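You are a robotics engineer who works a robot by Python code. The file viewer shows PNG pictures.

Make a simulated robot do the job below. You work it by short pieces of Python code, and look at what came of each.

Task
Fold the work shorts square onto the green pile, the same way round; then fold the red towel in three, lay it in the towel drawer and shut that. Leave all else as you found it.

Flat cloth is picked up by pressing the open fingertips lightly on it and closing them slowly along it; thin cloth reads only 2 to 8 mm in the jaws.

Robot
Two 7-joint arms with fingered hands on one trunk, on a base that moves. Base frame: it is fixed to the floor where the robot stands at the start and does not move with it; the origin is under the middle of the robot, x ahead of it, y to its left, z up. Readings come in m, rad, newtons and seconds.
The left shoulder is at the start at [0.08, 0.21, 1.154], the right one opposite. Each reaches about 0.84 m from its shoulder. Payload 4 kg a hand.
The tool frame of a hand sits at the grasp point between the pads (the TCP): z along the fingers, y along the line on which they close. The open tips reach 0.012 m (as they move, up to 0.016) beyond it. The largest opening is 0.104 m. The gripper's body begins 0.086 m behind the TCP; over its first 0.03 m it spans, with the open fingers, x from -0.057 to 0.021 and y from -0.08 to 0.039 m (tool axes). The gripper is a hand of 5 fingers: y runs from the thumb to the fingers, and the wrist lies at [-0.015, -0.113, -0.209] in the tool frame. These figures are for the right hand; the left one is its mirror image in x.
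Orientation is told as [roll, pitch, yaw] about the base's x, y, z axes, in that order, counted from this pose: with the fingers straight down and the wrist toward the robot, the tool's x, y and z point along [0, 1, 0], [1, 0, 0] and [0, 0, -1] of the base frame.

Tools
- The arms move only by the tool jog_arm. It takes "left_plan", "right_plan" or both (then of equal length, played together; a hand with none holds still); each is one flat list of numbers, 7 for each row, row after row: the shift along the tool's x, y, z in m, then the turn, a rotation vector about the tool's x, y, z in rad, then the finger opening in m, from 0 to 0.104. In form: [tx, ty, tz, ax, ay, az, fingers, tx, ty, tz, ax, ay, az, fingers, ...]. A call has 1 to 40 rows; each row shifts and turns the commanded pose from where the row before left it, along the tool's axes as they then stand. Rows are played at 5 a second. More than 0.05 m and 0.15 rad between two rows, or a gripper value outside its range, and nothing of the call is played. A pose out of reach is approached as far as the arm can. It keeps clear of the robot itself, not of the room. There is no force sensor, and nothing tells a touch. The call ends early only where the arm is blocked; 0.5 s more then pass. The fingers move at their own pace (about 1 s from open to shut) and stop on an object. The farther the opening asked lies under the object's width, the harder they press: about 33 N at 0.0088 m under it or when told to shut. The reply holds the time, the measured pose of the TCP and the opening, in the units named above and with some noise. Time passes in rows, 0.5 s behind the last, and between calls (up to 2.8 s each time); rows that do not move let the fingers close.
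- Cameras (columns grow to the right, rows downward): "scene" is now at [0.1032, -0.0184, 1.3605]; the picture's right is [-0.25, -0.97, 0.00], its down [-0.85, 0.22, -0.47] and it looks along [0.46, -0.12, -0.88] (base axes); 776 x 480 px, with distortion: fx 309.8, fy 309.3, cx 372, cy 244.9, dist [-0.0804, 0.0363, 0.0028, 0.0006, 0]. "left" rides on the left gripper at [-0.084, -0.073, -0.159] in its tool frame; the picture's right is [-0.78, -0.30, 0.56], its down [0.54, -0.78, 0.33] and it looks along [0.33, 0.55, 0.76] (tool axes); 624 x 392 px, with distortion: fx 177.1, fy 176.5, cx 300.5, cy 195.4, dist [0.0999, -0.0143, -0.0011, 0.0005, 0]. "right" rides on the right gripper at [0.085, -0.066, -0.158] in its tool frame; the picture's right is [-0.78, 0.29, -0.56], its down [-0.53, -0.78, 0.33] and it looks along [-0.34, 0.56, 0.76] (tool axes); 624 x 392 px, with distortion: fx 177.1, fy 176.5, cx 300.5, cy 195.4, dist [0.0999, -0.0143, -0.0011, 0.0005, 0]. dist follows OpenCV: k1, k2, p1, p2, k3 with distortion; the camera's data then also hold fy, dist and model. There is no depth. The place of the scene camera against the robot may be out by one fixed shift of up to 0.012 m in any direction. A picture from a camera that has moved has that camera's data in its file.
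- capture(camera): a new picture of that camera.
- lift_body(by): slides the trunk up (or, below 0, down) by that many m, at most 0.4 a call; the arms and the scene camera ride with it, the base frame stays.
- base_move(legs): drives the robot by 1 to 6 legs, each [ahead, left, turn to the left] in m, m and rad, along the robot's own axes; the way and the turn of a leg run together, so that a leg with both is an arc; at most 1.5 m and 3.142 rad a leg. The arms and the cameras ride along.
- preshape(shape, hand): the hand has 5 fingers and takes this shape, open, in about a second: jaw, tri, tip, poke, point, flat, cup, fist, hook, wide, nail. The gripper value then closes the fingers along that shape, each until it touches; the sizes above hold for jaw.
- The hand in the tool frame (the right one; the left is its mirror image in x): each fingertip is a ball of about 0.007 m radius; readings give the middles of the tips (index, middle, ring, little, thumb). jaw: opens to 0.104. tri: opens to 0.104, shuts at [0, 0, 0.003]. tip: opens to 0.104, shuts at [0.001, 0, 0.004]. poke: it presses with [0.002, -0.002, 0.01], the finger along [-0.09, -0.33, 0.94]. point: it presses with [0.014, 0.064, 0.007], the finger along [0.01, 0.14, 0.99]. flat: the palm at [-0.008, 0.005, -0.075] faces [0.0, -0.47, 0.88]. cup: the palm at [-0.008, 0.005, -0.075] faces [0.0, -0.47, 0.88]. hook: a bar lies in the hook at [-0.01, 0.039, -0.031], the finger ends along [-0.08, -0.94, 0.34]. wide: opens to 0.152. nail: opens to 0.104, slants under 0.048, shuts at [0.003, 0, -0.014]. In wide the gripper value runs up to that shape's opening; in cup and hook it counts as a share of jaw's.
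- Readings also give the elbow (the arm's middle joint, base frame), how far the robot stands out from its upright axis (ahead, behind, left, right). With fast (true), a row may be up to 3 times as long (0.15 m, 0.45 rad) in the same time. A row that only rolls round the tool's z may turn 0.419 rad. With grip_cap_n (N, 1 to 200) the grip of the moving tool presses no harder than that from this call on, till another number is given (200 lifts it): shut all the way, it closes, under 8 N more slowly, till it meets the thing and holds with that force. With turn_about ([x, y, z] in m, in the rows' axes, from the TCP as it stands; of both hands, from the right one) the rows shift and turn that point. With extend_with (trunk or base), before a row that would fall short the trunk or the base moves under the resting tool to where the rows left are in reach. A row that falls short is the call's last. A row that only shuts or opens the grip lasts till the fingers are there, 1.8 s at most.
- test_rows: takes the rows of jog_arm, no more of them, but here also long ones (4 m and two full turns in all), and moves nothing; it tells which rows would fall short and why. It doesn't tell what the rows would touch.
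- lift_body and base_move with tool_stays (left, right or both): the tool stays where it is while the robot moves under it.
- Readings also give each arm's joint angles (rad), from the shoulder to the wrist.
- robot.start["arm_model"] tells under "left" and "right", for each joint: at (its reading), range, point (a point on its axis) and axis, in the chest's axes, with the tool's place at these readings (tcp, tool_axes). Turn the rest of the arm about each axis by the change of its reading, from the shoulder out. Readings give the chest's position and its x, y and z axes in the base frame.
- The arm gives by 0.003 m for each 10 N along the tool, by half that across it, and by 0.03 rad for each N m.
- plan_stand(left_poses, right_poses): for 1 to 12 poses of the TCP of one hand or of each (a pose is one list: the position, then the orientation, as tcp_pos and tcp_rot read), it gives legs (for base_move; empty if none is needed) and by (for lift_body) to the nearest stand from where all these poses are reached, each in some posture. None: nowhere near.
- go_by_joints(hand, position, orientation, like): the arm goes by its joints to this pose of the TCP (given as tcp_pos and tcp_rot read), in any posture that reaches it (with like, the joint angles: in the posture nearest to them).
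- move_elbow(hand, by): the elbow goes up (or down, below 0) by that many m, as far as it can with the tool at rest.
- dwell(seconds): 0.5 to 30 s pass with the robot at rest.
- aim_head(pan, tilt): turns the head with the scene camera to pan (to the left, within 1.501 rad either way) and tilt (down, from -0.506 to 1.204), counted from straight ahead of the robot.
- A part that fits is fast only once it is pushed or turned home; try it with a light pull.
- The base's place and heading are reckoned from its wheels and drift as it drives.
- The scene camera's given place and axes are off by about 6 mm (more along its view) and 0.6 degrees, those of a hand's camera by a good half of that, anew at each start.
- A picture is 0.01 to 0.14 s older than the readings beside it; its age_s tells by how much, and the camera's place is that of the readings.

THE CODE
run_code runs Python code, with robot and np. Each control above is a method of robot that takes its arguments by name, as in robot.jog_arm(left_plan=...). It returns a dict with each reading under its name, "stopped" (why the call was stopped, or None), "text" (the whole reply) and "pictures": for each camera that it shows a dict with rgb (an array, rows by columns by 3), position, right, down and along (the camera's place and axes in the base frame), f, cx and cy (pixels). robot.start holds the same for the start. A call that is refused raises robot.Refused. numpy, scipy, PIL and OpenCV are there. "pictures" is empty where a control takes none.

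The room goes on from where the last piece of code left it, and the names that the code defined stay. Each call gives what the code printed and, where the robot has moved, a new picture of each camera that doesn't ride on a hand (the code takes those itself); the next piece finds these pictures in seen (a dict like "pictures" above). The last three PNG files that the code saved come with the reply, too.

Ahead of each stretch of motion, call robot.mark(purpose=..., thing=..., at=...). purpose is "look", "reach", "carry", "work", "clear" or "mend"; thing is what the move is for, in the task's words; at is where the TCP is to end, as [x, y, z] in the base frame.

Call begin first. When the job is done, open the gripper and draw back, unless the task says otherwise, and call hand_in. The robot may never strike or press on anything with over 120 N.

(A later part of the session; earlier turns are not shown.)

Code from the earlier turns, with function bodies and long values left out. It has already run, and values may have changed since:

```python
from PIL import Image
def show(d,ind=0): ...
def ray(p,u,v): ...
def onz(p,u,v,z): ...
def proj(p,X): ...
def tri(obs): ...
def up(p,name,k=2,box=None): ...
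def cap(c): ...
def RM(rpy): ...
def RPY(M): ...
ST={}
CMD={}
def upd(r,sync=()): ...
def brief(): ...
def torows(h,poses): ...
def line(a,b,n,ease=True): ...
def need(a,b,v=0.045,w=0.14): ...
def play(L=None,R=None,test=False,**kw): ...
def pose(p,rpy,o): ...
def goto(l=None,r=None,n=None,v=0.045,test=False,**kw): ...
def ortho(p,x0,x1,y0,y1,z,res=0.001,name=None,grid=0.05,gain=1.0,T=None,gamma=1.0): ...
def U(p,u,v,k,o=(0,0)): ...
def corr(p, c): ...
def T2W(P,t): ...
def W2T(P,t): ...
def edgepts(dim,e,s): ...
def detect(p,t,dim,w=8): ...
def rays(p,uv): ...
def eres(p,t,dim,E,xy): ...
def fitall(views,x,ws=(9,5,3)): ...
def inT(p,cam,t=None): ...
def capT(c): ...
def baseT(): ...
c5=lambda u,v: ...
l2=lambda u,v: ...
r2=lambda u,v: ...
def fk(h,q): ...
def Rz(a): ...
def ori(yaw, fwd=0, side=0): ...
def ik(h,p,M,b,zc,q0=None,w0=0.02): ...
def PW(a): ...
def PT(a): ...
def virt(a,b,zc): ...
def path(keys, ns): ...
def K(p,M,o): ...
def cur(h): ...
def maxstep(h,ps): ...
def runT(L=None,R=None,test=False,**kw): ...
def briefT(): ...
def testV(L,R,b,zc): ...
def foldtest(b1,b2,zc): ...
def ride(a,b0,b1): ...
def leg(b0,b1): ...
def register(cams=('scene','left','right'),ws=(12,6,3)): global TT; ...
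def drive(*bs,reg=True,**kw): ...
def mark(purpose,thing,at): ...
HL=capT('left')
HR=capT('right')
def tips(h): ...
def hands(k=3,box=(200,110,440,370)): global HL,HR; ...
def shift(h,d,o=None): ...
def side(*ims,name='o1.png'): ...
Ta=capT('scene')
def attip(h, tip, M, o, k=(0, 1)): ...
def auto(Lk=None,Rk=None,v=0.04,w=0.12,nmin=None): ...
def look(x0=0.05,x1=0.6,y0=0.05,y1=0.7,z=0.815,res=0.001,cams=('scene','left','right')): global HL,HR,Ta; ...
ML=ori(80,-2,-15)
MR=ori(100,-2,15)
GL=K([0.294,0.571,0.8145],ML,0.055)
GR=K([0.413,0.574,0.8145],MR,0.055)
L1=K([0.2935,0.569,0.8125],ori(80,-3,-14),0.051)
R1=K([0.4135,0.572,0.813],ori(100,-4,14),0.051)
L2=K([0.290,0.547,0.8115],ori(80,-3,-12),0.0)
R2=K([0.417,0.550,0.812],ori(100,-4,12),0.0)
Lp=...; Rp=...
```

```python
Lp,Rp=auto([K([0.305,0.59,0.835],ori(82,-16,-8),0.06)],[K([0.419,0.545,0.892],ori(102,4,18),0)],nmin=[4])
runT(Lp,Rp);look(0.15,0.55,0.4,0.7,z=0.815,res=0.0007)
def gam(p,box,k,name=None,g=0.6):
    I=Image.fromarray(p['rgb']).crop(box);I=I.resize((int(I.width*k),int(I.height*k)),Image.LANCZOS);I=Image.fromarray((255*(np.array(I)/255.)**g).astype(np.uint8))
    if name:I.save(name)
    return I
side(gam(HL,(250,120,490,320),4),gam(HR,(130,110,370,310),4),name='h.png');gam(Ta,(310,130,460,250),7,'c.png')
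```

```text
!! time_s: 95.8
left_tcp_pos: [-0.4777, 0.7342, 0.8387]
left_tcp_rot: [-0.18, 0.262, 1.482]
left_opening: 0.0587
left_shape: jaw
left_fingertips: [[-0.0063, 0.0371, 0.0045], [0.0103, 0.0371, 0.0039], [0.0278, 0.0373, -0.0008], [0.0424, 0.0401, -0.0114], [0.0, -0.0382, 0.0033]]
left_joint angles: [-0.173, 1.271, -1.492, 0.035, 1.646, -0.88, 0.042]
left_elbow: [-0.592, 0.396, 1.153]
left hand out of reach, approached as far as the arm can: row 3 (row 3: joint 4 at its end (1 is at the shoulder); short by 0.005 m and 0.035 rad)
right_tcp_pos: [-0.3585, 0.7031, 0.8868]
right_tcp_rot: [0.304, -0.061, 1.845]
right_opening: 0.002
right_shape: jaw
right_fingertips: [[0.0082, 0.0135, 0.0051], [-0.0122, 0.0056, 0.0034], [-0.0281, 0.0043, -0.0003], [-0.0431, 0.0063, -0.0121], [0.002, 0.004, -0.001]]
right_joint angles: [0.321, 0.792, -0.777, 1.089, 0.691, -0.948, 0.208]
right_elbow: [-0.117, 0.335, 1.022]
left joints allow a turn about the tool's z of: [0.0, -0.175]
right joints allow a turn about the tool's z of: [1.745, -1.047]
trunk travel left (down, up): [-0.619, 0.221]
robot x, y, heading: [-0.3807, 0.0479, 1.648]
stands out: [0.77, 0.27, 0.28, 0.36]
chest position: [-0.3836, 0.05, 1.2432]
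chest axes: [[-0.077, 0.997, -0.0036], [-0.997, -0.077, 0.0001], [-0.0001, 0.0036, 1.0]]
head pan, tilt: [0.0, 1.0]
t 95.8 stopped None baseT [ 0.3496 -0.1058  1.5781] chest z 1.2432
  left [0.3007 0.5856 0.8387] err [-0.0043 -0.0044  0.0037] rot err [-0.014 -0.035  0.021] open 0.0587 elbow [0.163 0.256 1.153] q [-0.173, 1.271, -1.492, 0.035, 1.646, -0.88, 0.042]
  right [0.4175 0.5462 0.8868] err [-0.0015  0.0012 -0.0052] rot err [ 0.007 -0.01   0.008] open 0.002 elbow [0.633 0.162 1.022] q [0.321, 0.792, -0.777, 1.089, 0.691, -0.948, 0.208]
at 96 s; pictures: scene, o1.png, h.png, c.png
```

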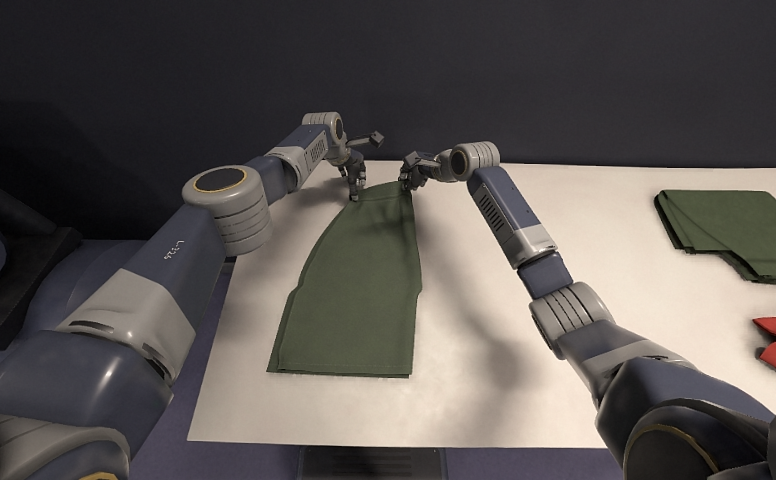

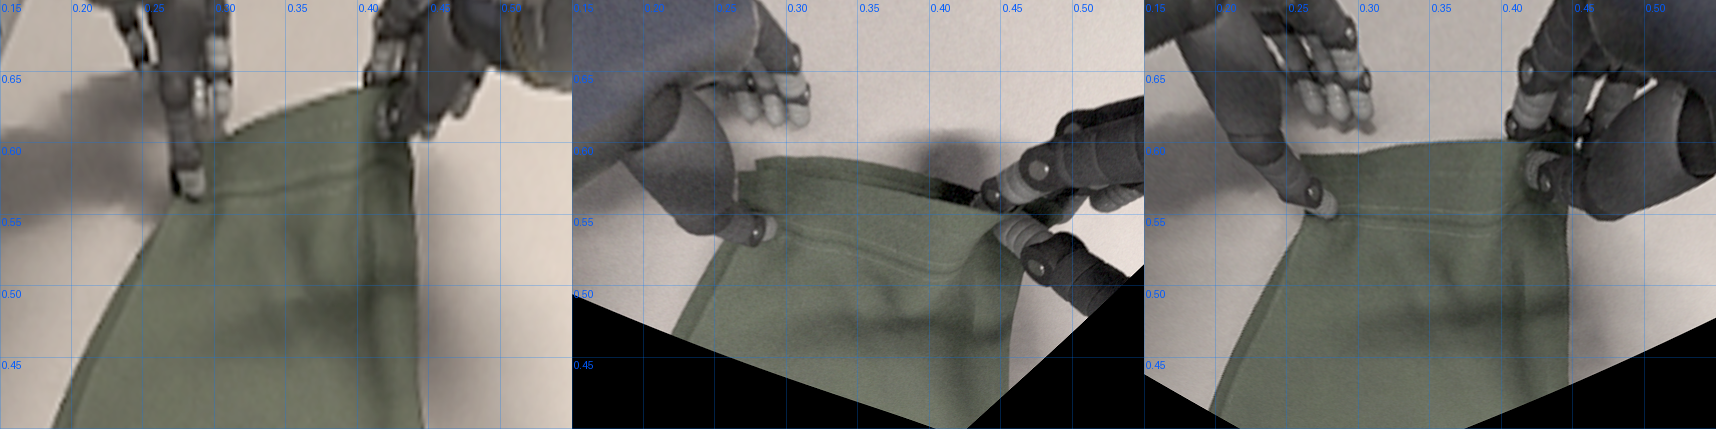

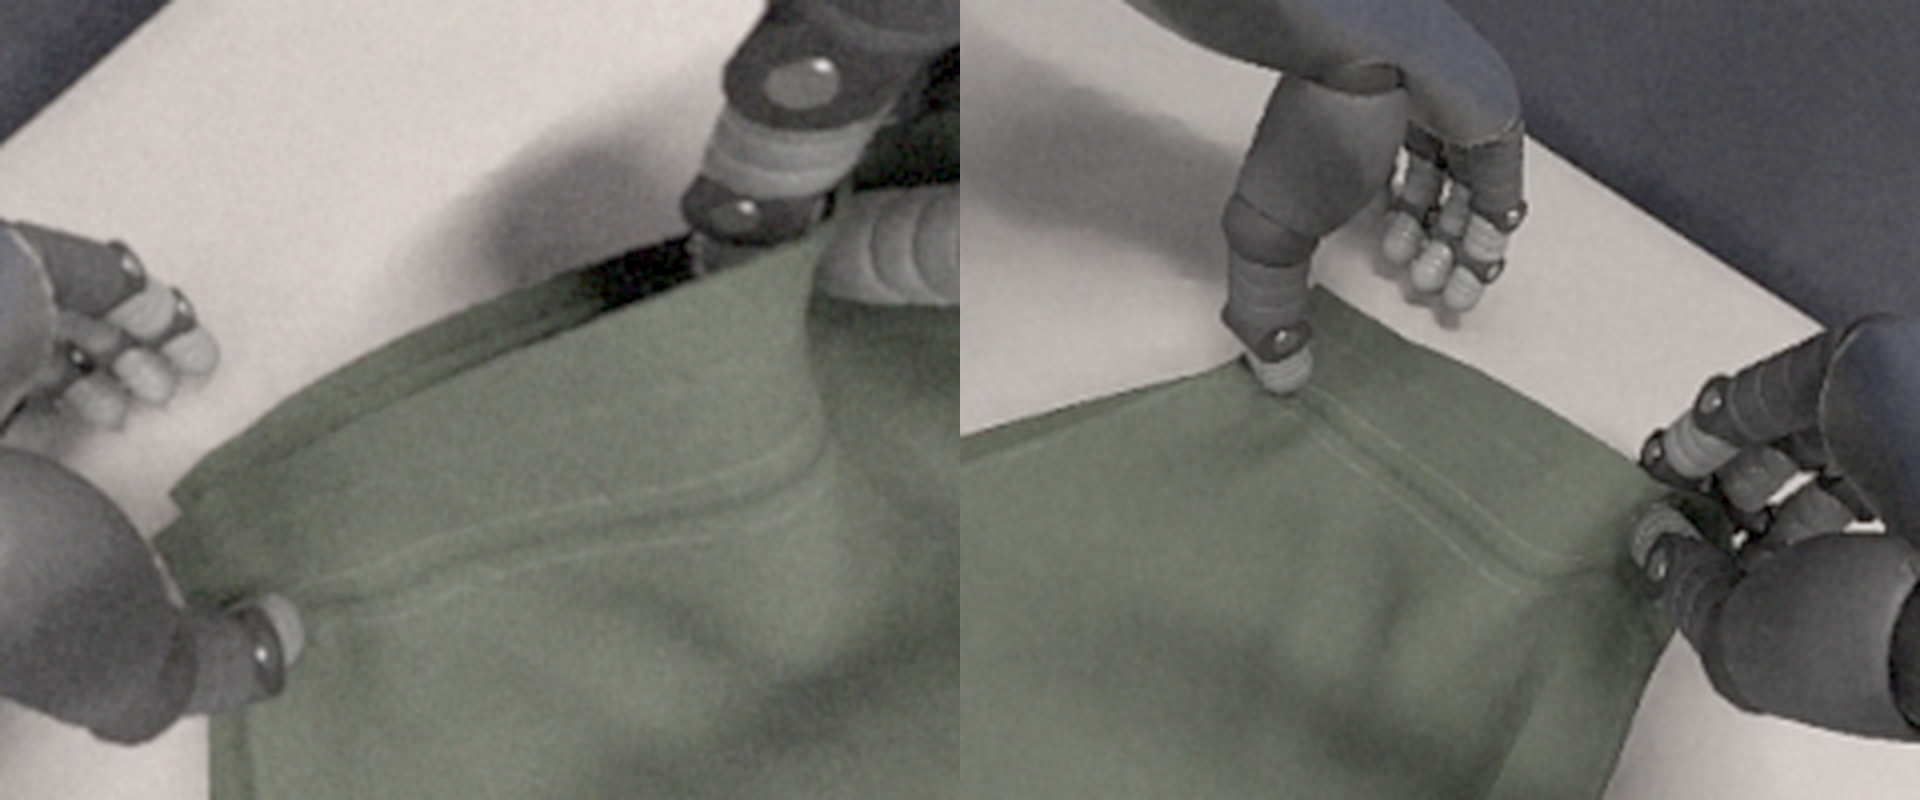

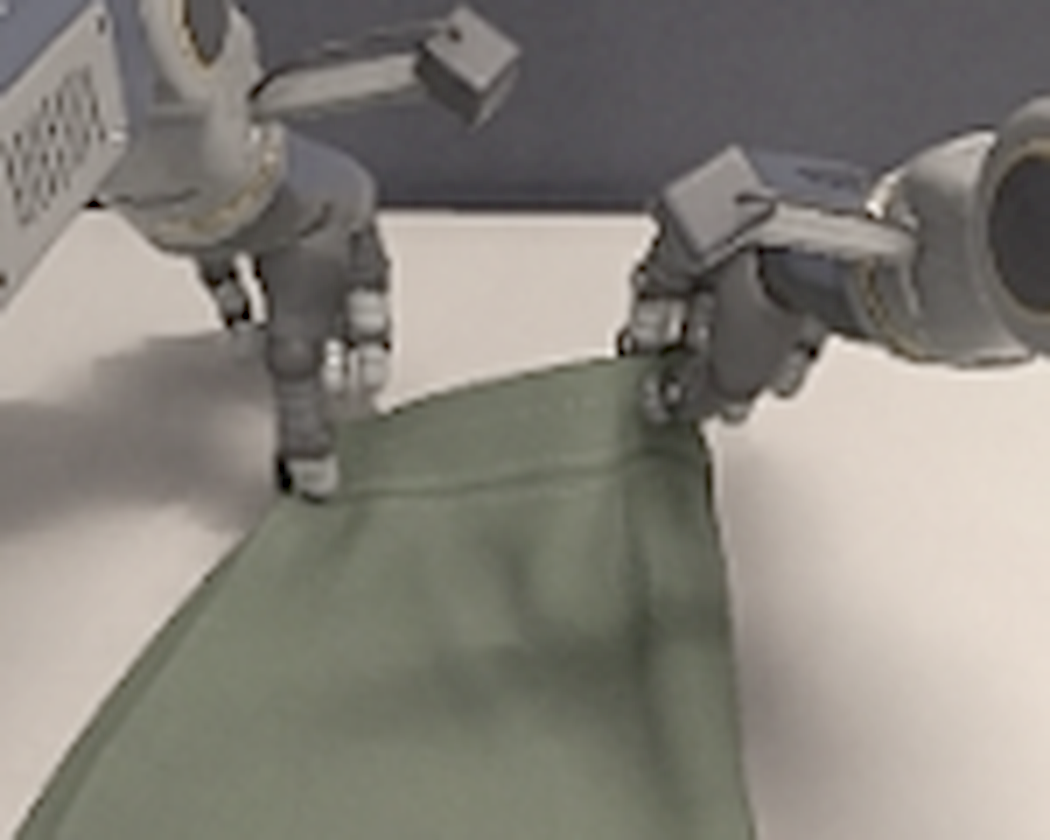

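```python
upd({},('left','right'));CMD['left'][2]=0.06;CMD['right'][2]=0.0
Mi=ori(86,-15,-5)
Lp,_=auto([attip('left',[0.327,0.606,0.815],Mi,0.085),attip('left',[0.327,0.597,0.8088],Mi,0.085),attip('left',[0.322,0.563,0.8088],Mi,0.07)],None,nmin=[4,2,5])
runT(L=Lp,test=True);runT(L=Lp);print(tips('left'))
look(0.15,0.55,0.4,0.7,z=0.815,res=0.0007)
side(gam(HL,(250,120,490,320),4),gam(HR,(130,110,370,310),4),name='h.png')
```

```text
(np.float64(0.0126), np.float64(0.038)) None
every row is in reach
left fingertips at the last pose, as now bent (base frame): [[-0.447, 0.708, 0.81], [-0.464, 0.707, 0.809], [-0.48, 0.708, 0.812], [-0.497, 0.714, 0.821], [-0.453, 0.635, 0.83]]
t 99.1 stopped None baseT [ 0.3496 -0.1058  1.5781] chest z 1.2431
  left [0.3211 0.5232 0.8235] err [-0.0002  0.0003 -0.0001] rot err [-0.005  0.004  0.002] open 0.0712 elbow [0.096 0.258 1.164] q [0.066, 1.286, -1.812, 0.705, 1.347, -0.843, 0.747]
  right [0.4178 0.5465 0.8866] err [ 0.0003  0.0003 -0.0002] rot err [0.001 0.001 0.003] open 0.002 elbow [0.632 0.163 1.023] q [0.319, 0.792, -0.775, 1.086, 0.693, -0.948, 0.208]
[[0.3306 0.5625 0.8096]
 [0.3128 0.5638 0.8085]
 [0.296  0.565  0.8106]
 [0.2818 0.5714 0.8216]
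 [0.3187 0.4806 0.8321]]
at 99 s; pictures: scene, o1.png, h.png
```

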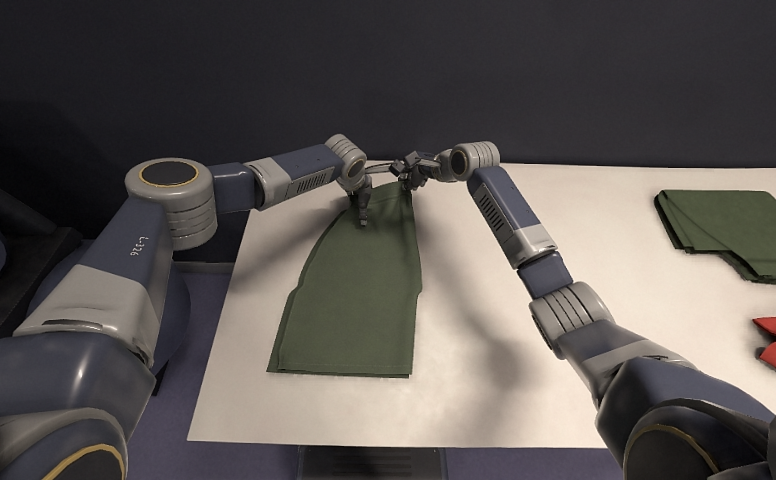

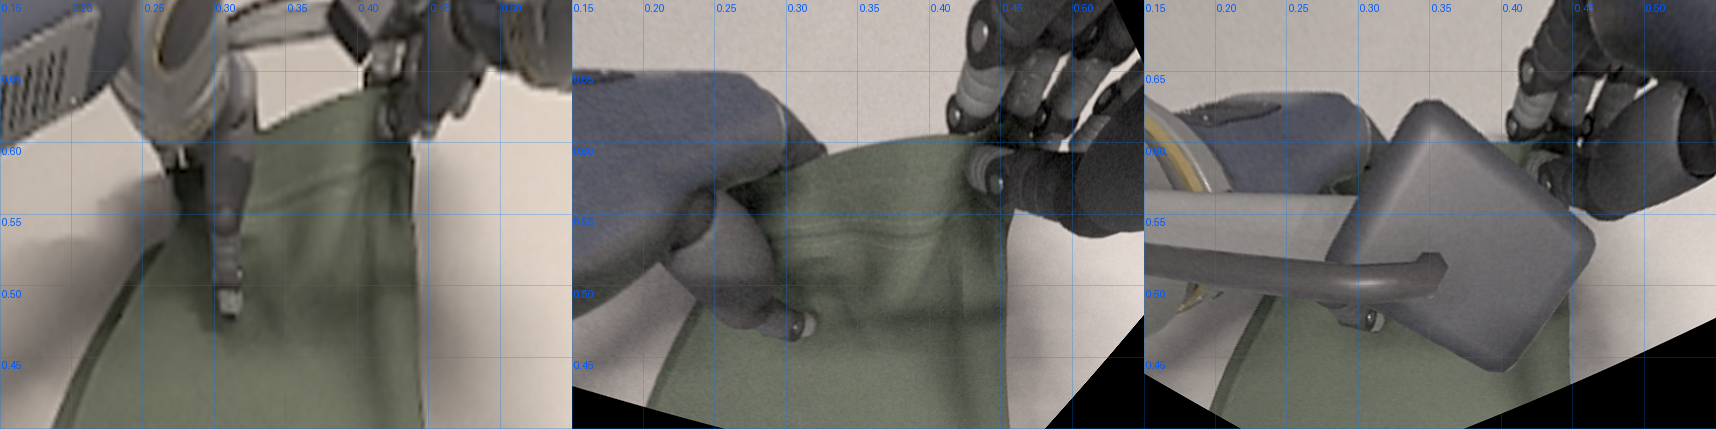

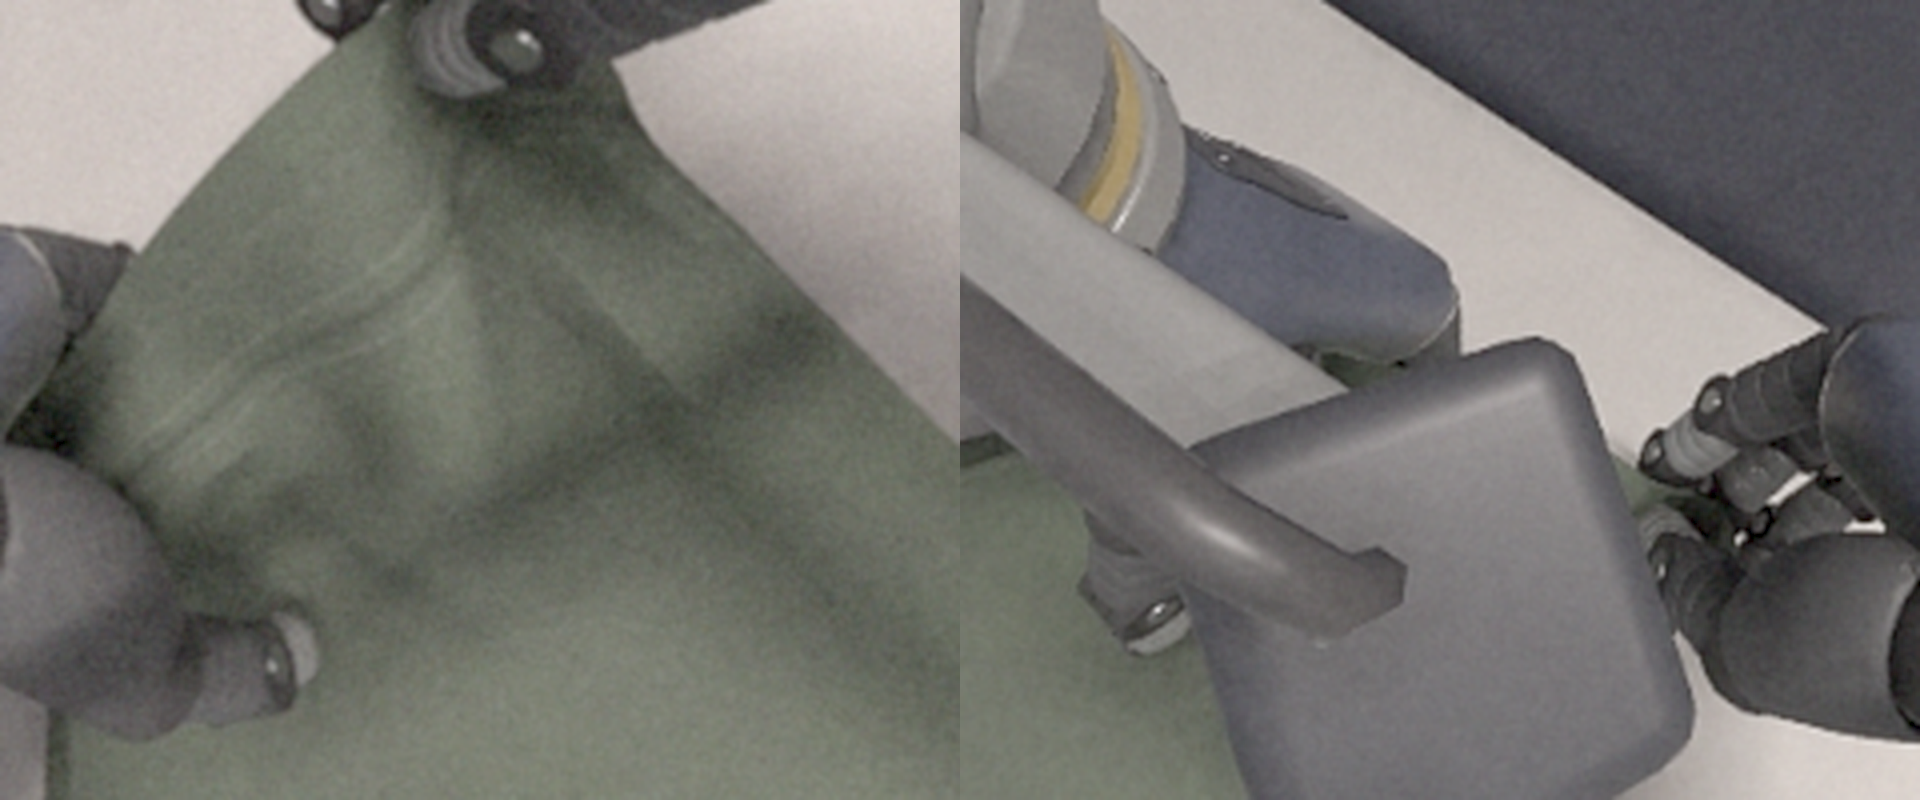

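```python
def campos(h,a):
    c=np.array([-0.089,-0.081,-0.170]) if h=='left' else np.array([0.090,-0.074,-0.169]);return a[0]+a[1]@c
def camgap(Lp,Rp):
    n=len(Lp or Rp);Lp=Lp or [cur('left')]*n;Rp=Rp or [cur('right')]*n
    return np.round([np.linalg.norm(campos('left',a)-campos('right',b)) for a,b in zip(Lp,Rp)],3)
print(camgap([cur('left')],None))
mark('work','work shorts',[0.305,0.54,0.815])
Lp,_=auto([attip('left',[0.308,0.553,0.812],ori(82,-12,-14),0.04),K([0.304,0.540,0.8185],ori(80,-9,-15),0.0)],None,nmin=[5,6])
Lp+=[Lp[-1]];print(camgap(Lp,None))
runT(L=Lp);print(tips('left'),ST['left_fingertips'])
look(0.15,0.55,0.4,0.7,z=0.815,res=0.0007)
side(gam(HL,(220,100,460,300),4),gam(HR,(130,110,370,310),4),name='h.png')
```

```text
[0.063]
[0.062 0.063 0.068 0.074 0.078 0.08  0.082 0.084 0.086 0.087 0.088 0.088]
t 102.0 stopped None baseT [ 0.3496 -0.1058  1.5781] chest z 1.2437
  left [0.3043 0.5401 0.8201] err [0.0003 0.0001 0.0016] rot err [-0.008  0.004 -0.002] open 0.0126 elbow [0.056 0.242 1.142] q [0.211, 1.213, -1.735, 0.731, 1.443, -0.649, 0.499]
  right [0.4174 0.546  0.887 ] err [-0.     -0.0002  0.0002] rot err [0.    0.001 0.   ] open 0.002 elbow [0.632 0.163 1.023] q [0.319, 0.794, -0.775, 1.082, 0.695, -0.944, 0.206]
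[[0.3085 0.5545 0.8142]
 [0.2972 0.5558 0.8131]
 [0.2791 0.5549 0.8115]
 [0.2629 0.5602 0.8191]
 [0.306  0.5386 0.821 ]] [[-0.0008, 0.0156, 0.0039], [0.0105, 0.0152, 0.0022], [0.0282, 0.0115, -0.0002], [0.0425, 0.0128, -0.0121], [-0.0021, -0.0013, -0.0002]]
at 102 s; pictures: scene, o1.png, h.png
```

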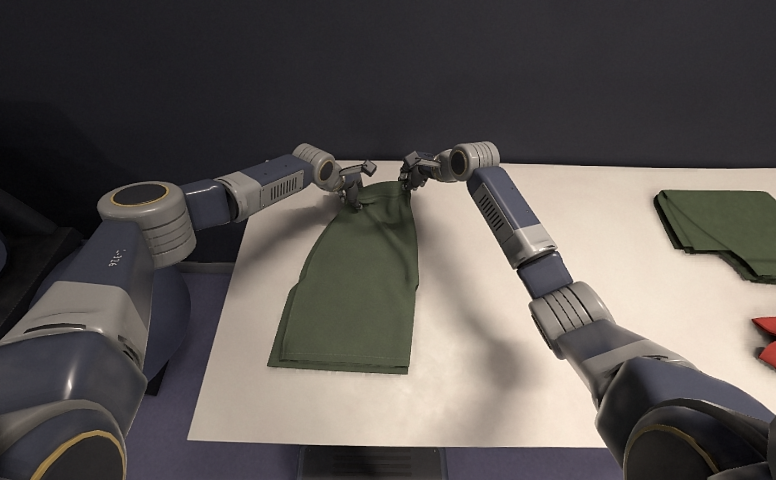

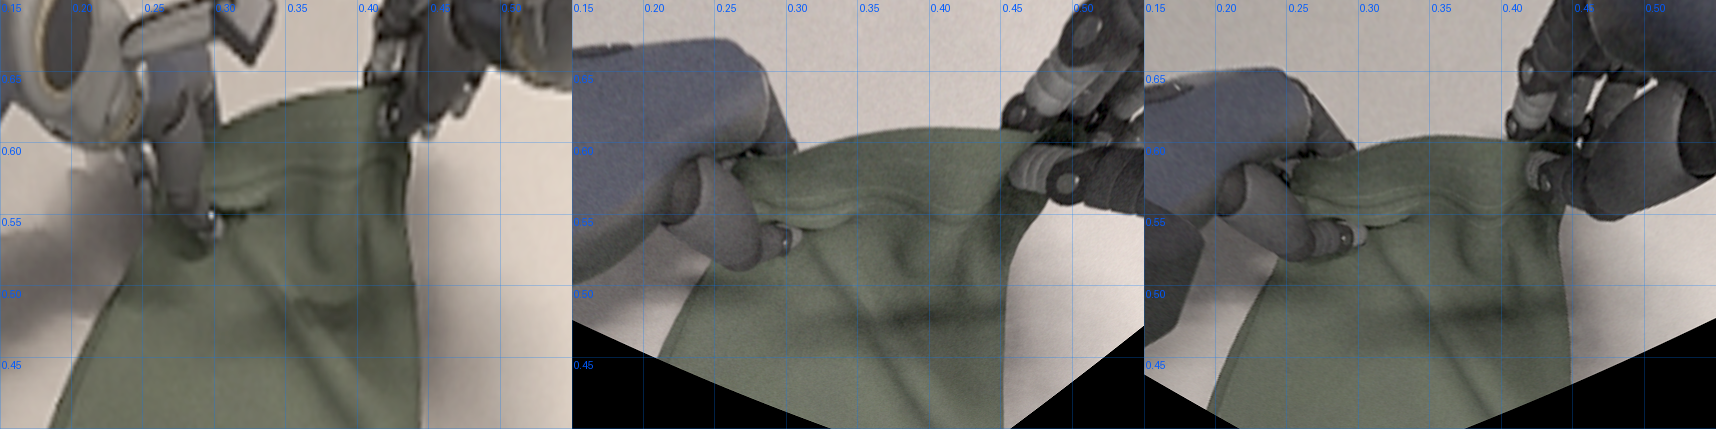

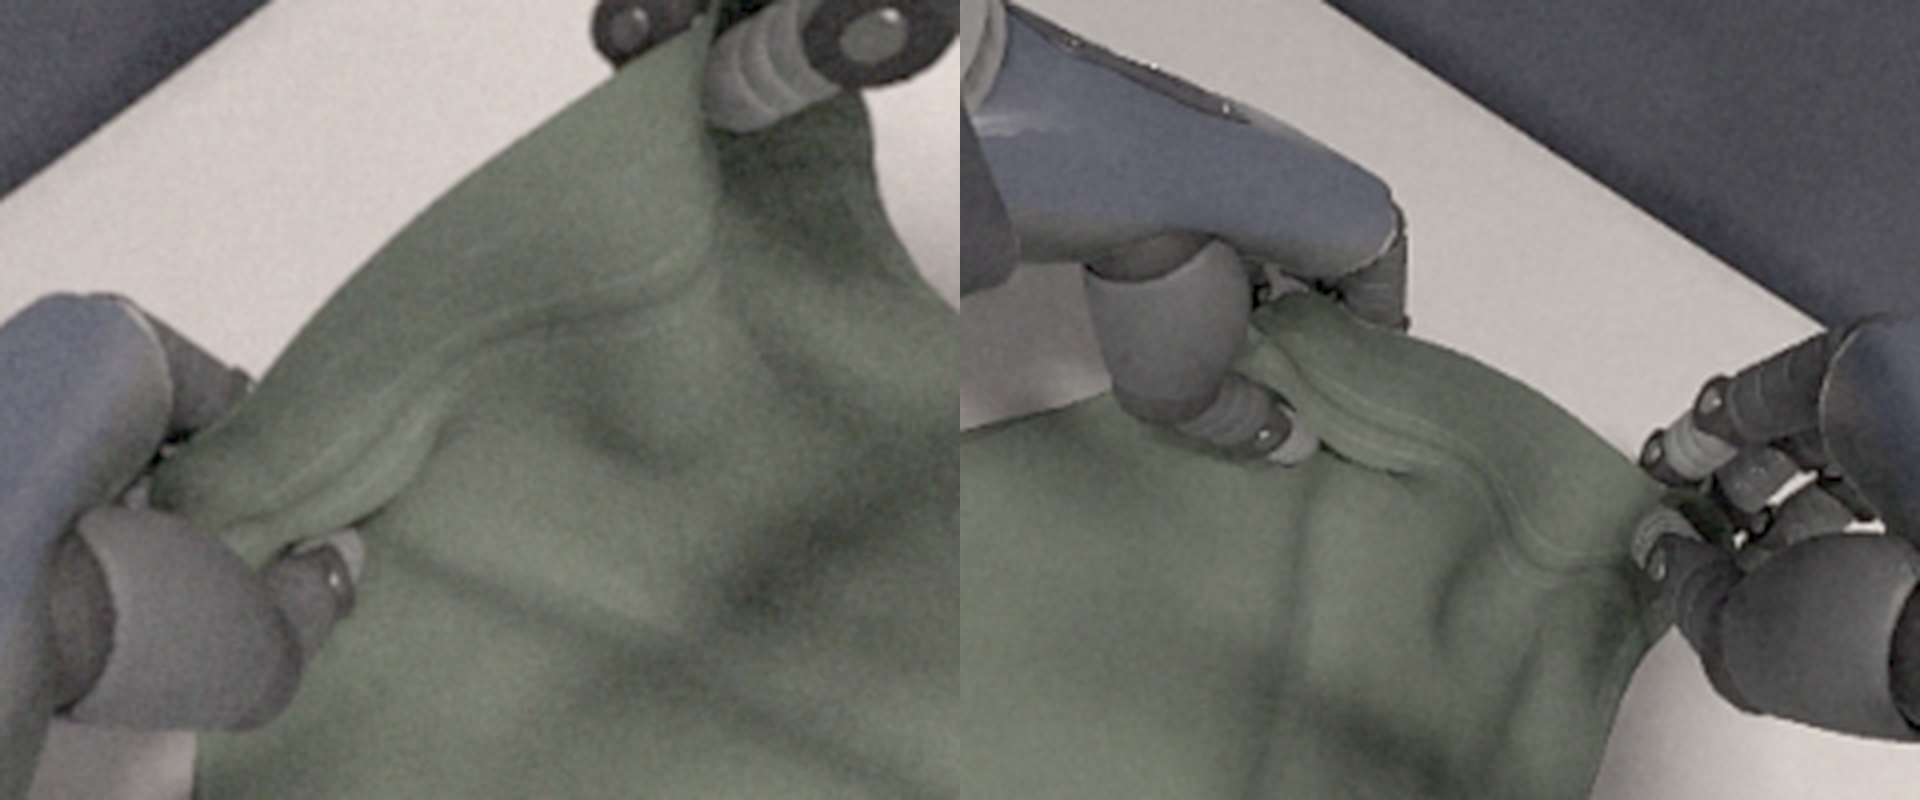

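```python
ortho(Ta,0.05,0.6,0.05,0.7,0.812,0.001,'o2.png',gamma=0.7)
Lm=K([0.296,0.44,0.945],ori(79,12,-13),0);Rm=K([0.419,0.455,0.99],ori(101,12,14),0)
Le=K([0.293,0.15,0.842],ori(80,38,-9),0);Re=K([0.419,0.10,0.84],ori(100,38,9),0)
Lp,Rp=auto([K([0.299,0.515,0.875],ori(80,0,-15),0),Lm],[K([0.419,0.53,0.92],ori(102,5,17),0),Rm],v=0.025)
print(camgap(Lp,Rp));runT(Lp,Rp,test=True)
d=np.array([0,-0.21,0]);l0=K(Lm[0]+d,Lm[1],0);r0=K(Rm[0]+d,Rm[1],0)
a=[l0]+path([l0,Le],[8]);b=[r0]+path([r0,Re],[8]);print(camgap(a,b));testV(a,b,baseT()+[0,-0.21,0],1.2437)
mark('work','work shorts',Rm[0])
runT(Lp,Rp);hands(2,(130,20,500,390))
```

```text
[0.086 0.084 0.085 0.087 0.088 0.089 0.09  0.09 ]
(np.float64(0.027), np.float64(0.065)) (np.float64(0.027), np.float64(0.037))
every row is in reach
left fingertips at the last pose, as now bent (base frame): [[-0.461, 0.602, 0.944], [-0.48, 0.603, 0.943], [-0.497, 0.602, 0.939], [-0.515, 0.604, 0.949], [-0.467, 0.586, 0.946]]
right fingertips at the last pose, as now bent (base frame): [[-0.362, 0.623, 0.99], [-0.342, 0.622, 0.986], [-0.325, 0.625, 0.985], [-0.309, 0.629, 0.993], [-0.353, 0.616, 0.993]]
[0.09  0.088 0.083 0.078 0.075 0.074 0.075 0.077 0.078]
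every row is in reach

t 104.4 stopped None baseT [ 0.3496 -0.1058  1.5781] chest z 1.2434
  left [0.2961 0.4391 0.9447] err [ 0.0001 -0.0009 -0.0003] rot err [-0.004  0.002 -0.   ] open 0.009 elbow [-0.066  0.181  1.168] q [0.691, 1.302, -1.817, 1.737, 0.494, -0.782, 1.354]
  right [0.4194 0.4555 0.9905] err [0.0004 0.0005 0.0005] rot err [0.006 0.003 0.005] open 0.0014 elbow [0.644 0.109 0.99 ] q [0.494, 0.611, -0.819, 1.749, 0.452, -1.25, 0.387]
at 104 s; pictures: scene, o2.png, h.png
```

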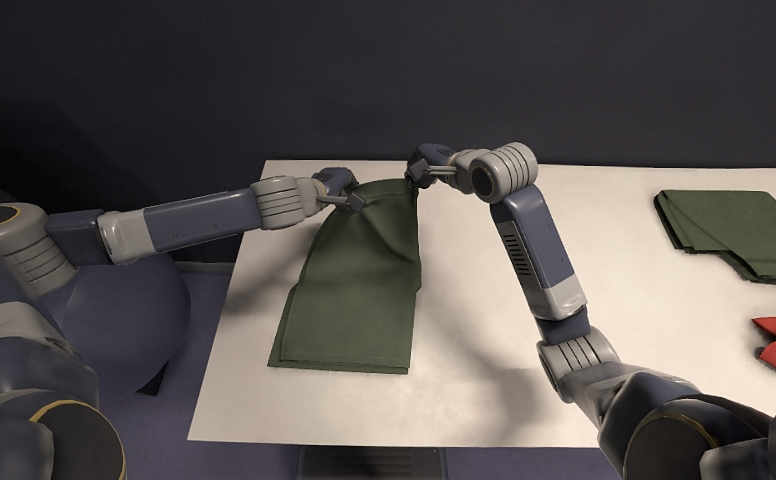

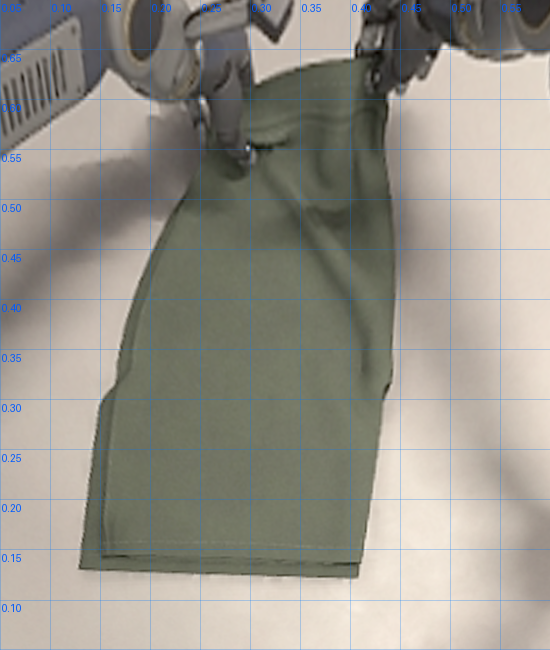

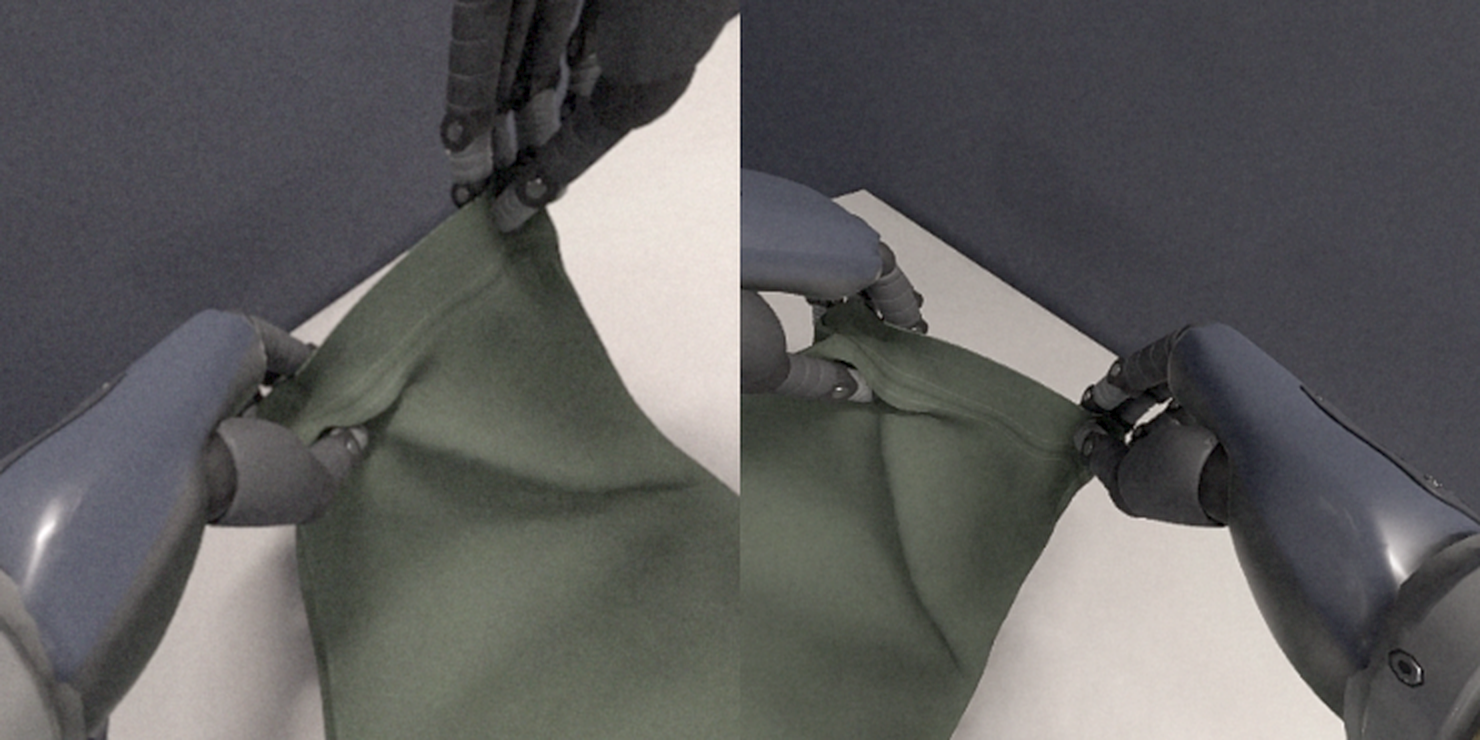

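```python
mark('work','work shorts',[0.419,0.10,0.85])
b=baseT();drive([b[0],b[1]-0.21,np.degrees(b[2])],reg=False);briefT()
Le=K([0.293,0.15,0.86],ori(80,35,-10),0);Re=K([0.419,0.11,0.868],ori(100,35,10),0)
Lp,Rp=auto([Le],[Re],v=0.025);print(camgap(Lp,Rp))
runT(Lp,Rp);register()
look(0.05,0.6,0.0,0.45,z=0.82);hands(2,(130,20,500,390))
```

```text
legs [[-0.21, 0.002, 0.0]] stopped None odo baseT [ 0.346  -0.3199  1.5811]
t 106.7 stopped None baseT [ 0.346  -0.3199  1.5811] chest z 1.2434
  left [0.2939 0.2251 0.9446] err [0. 0. 0.] rot err [0. 0. 0.] open 0.009 elbow [-0.067 -0.034  1.168] q [0.689, 1.302, -1.817, 1.735, 0.497, -0.78, 1.353]
  right [0.4166 0.2412 0.9905] err [0. 0. 0.] rot err [0. 0. 0.] open 0.0013 elbow [ 0.643 -0.105  0.989] q [0.494, 0.607, -0.82, 1.751, 0.447, -1.246, 0.387]
[0.089 0.085 0.081 0.078 0.076 0.076 0.077 0.078]
t 108.8 stopped None baseT [ 0.346  -0.3198  1.5811] chest z 1.2436
  left [0.2931 0.1498 0.8594] err [ 0.0001 -0.0002 -0.0006] rot err [ 0.004  0.003 -0.004] open 0.0071 elbow [-0.054 -0.186  1.018] q [1.185, 0.675, -2.264, 1.768, -0.859, -0.714, 1.735]
  right [0.4186 0.1098 0.8677] err [-0.0004 -0.0002 -0.0003] rot err [0.002 0.001 0.001] open 0.001 elbow [ 0.507 -0.389  0.987] q [0.372, -0.487, -0.398, 1.901, 0.813, -0.349, -0.909]
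register: change [-0.0007 -0.0038  0.0031] n [[35, 7, 70, 34], [0, 0, 28, 0], [0, 0, 23, 0]] med 0.113
baseT [ 0.346  -0.3171  1.578 ] 90.4
at 109 s; pictures: scene, o1.png, h.png
```

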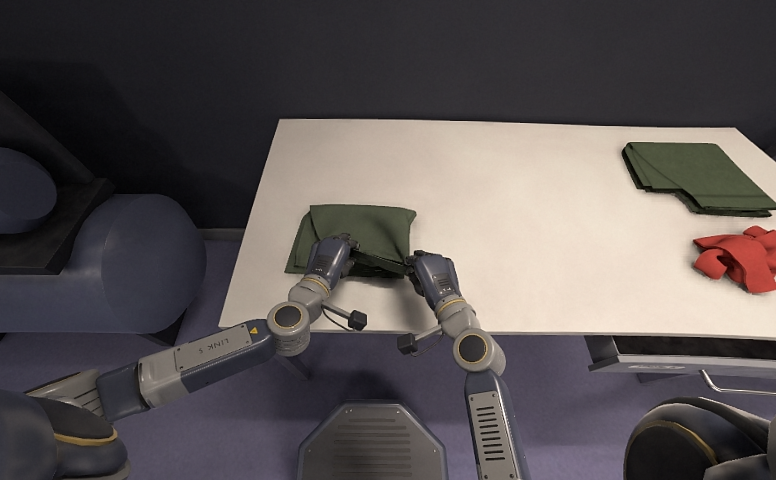

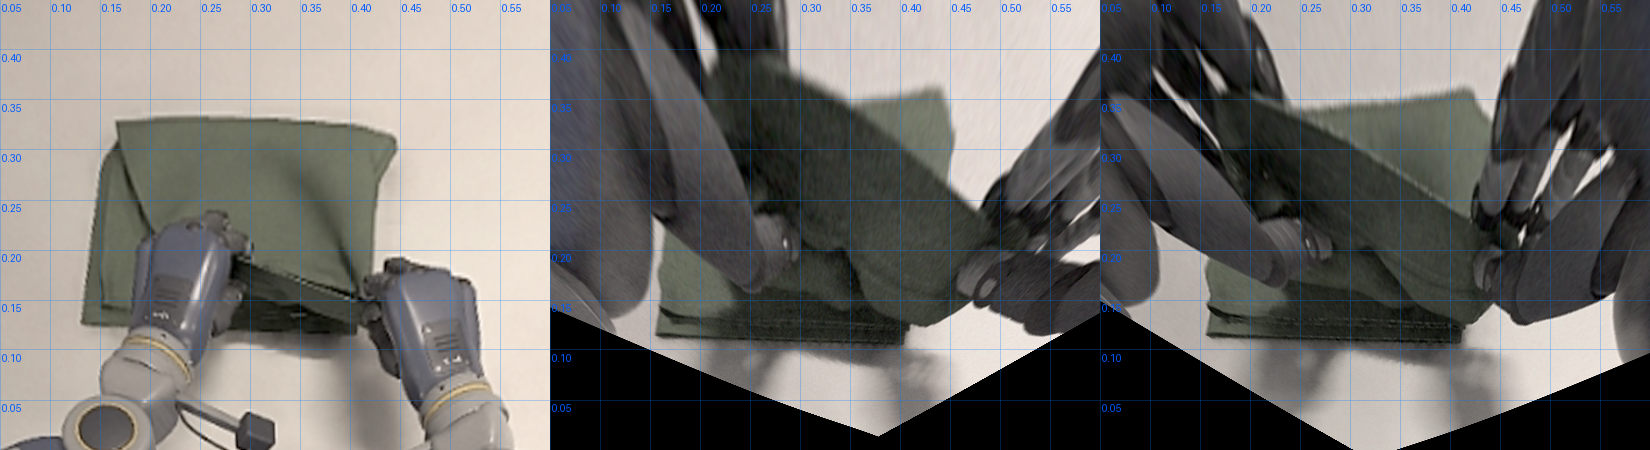

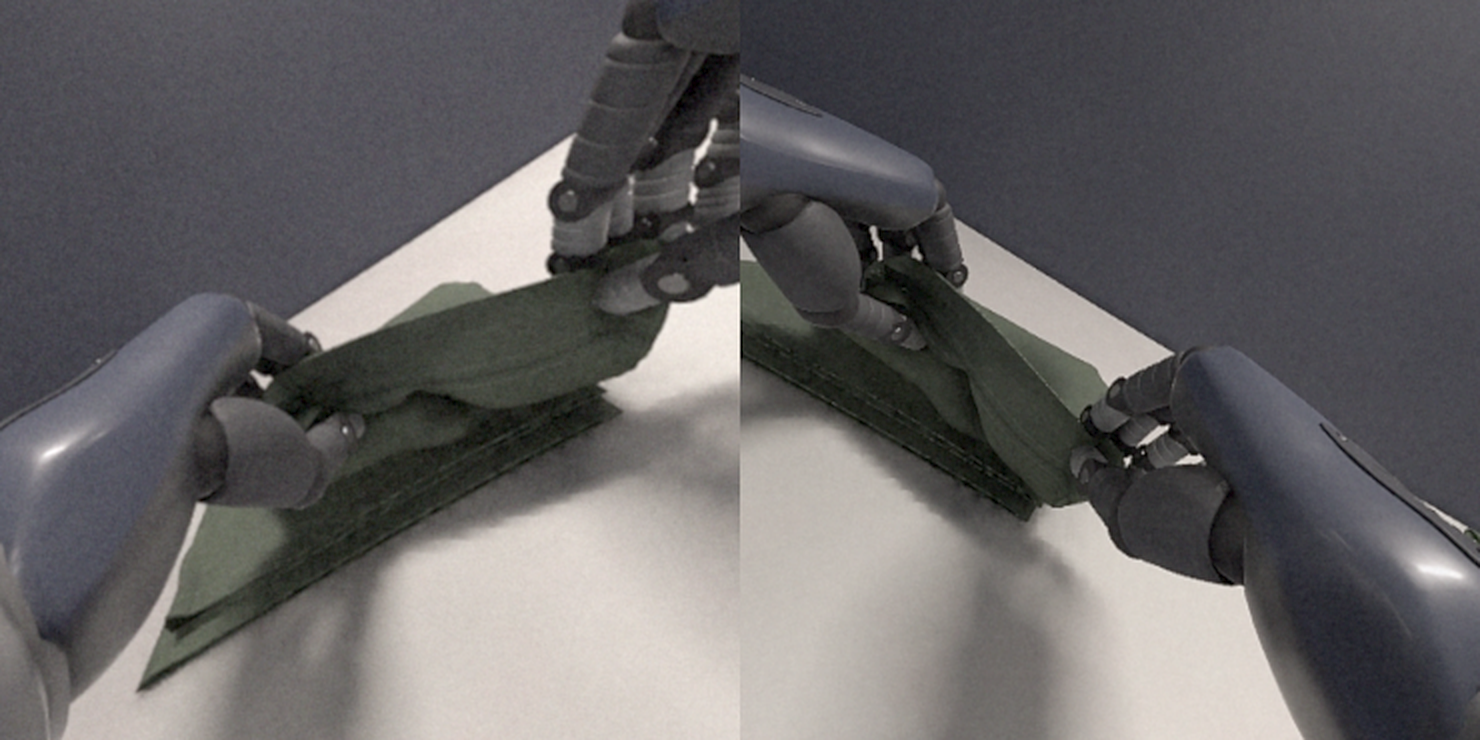

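```python
mark('work','work shorts',[0.424,0.104,0.835])
Lp,Rp=auto([K([0.294,0.146,0.838],ori(80,36,-9),0)],[K([0.425,0.104,0.836],ori(100,36,9),0)],nmin=[3]);runT(Lp,Rp)
mark('clear','work shorts',[0.42,0.10,0.87])
Lp,Rp=auto([K([0.294,0.143,0.843],ori(80,30,-9),0.035),K([0.292,0.125,0.866],ori(78,-2,-12),0.09)],[K([0.425,0.101,0.841],ori(100,30,9),0.035),K([0.425,0.095,0.866],ori(102,-2,12),0.09)],nmin=[3,5]);print(camgap(Lp,Rp));runT(Lp,Rp)
look(0.05,0.6,0.0,0.45,z=0.82);hands(2,(130,20,500,390))
```

```text
t 110.0 stopped None baseT [ 0.346  -0.3171  1.578 ] chest z 1.2438
  left [0.294  0.1457 0.8377] err [ 0.     -0.0003 -0.0003] rot err [0.001 0.    0.003] open 0.0038 elbow [-0.048 -0.192  1.01 ] q [1.227, 0.634, -2.33, 1.698, -1.016, -0.71, 1.841]
  right [0.4241 0.1044 0.8361] err [-0.0009  0.0004  0.0001] rot err [-0.004  0.005 -0.001] open 0.0014 elbow [ 0.548 -0.391  0.985] q [0.084, -0.469, -0.215, 1.792, 1.182, -0.171, -1.189]
[0.076 0.075 0.073 0.072 0.071 0.069 0.067 0.065 0.065]
t 113.4 stopped None baseT [ 0.346  -0.3171  1.578 ] chest z 1.2433
  left [0.2928 0.1252 0.8656] err [ 0.0008  0.0002 -0.0004] rot err [-0.004  0.    -0.002] open 0.09 elbow [-0.069 -0.066  1.107] q [0.787, 1.077, -1.911, 1.845, 0.503, -0.953, 1.243]
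  right [0.4252 0.0948 0.8659] err [ 0.0002 -0.0002 -0.0001] rot err [-0.005  0.002  0.002] open 0.0912 elbow [ 0.55  -0.269  0.944] q [0.667, -0.047, -0.846, 1.972, 0.157, -1.323, 0.051]
at 113 s; pictures: scene, o1.png, h.png
```

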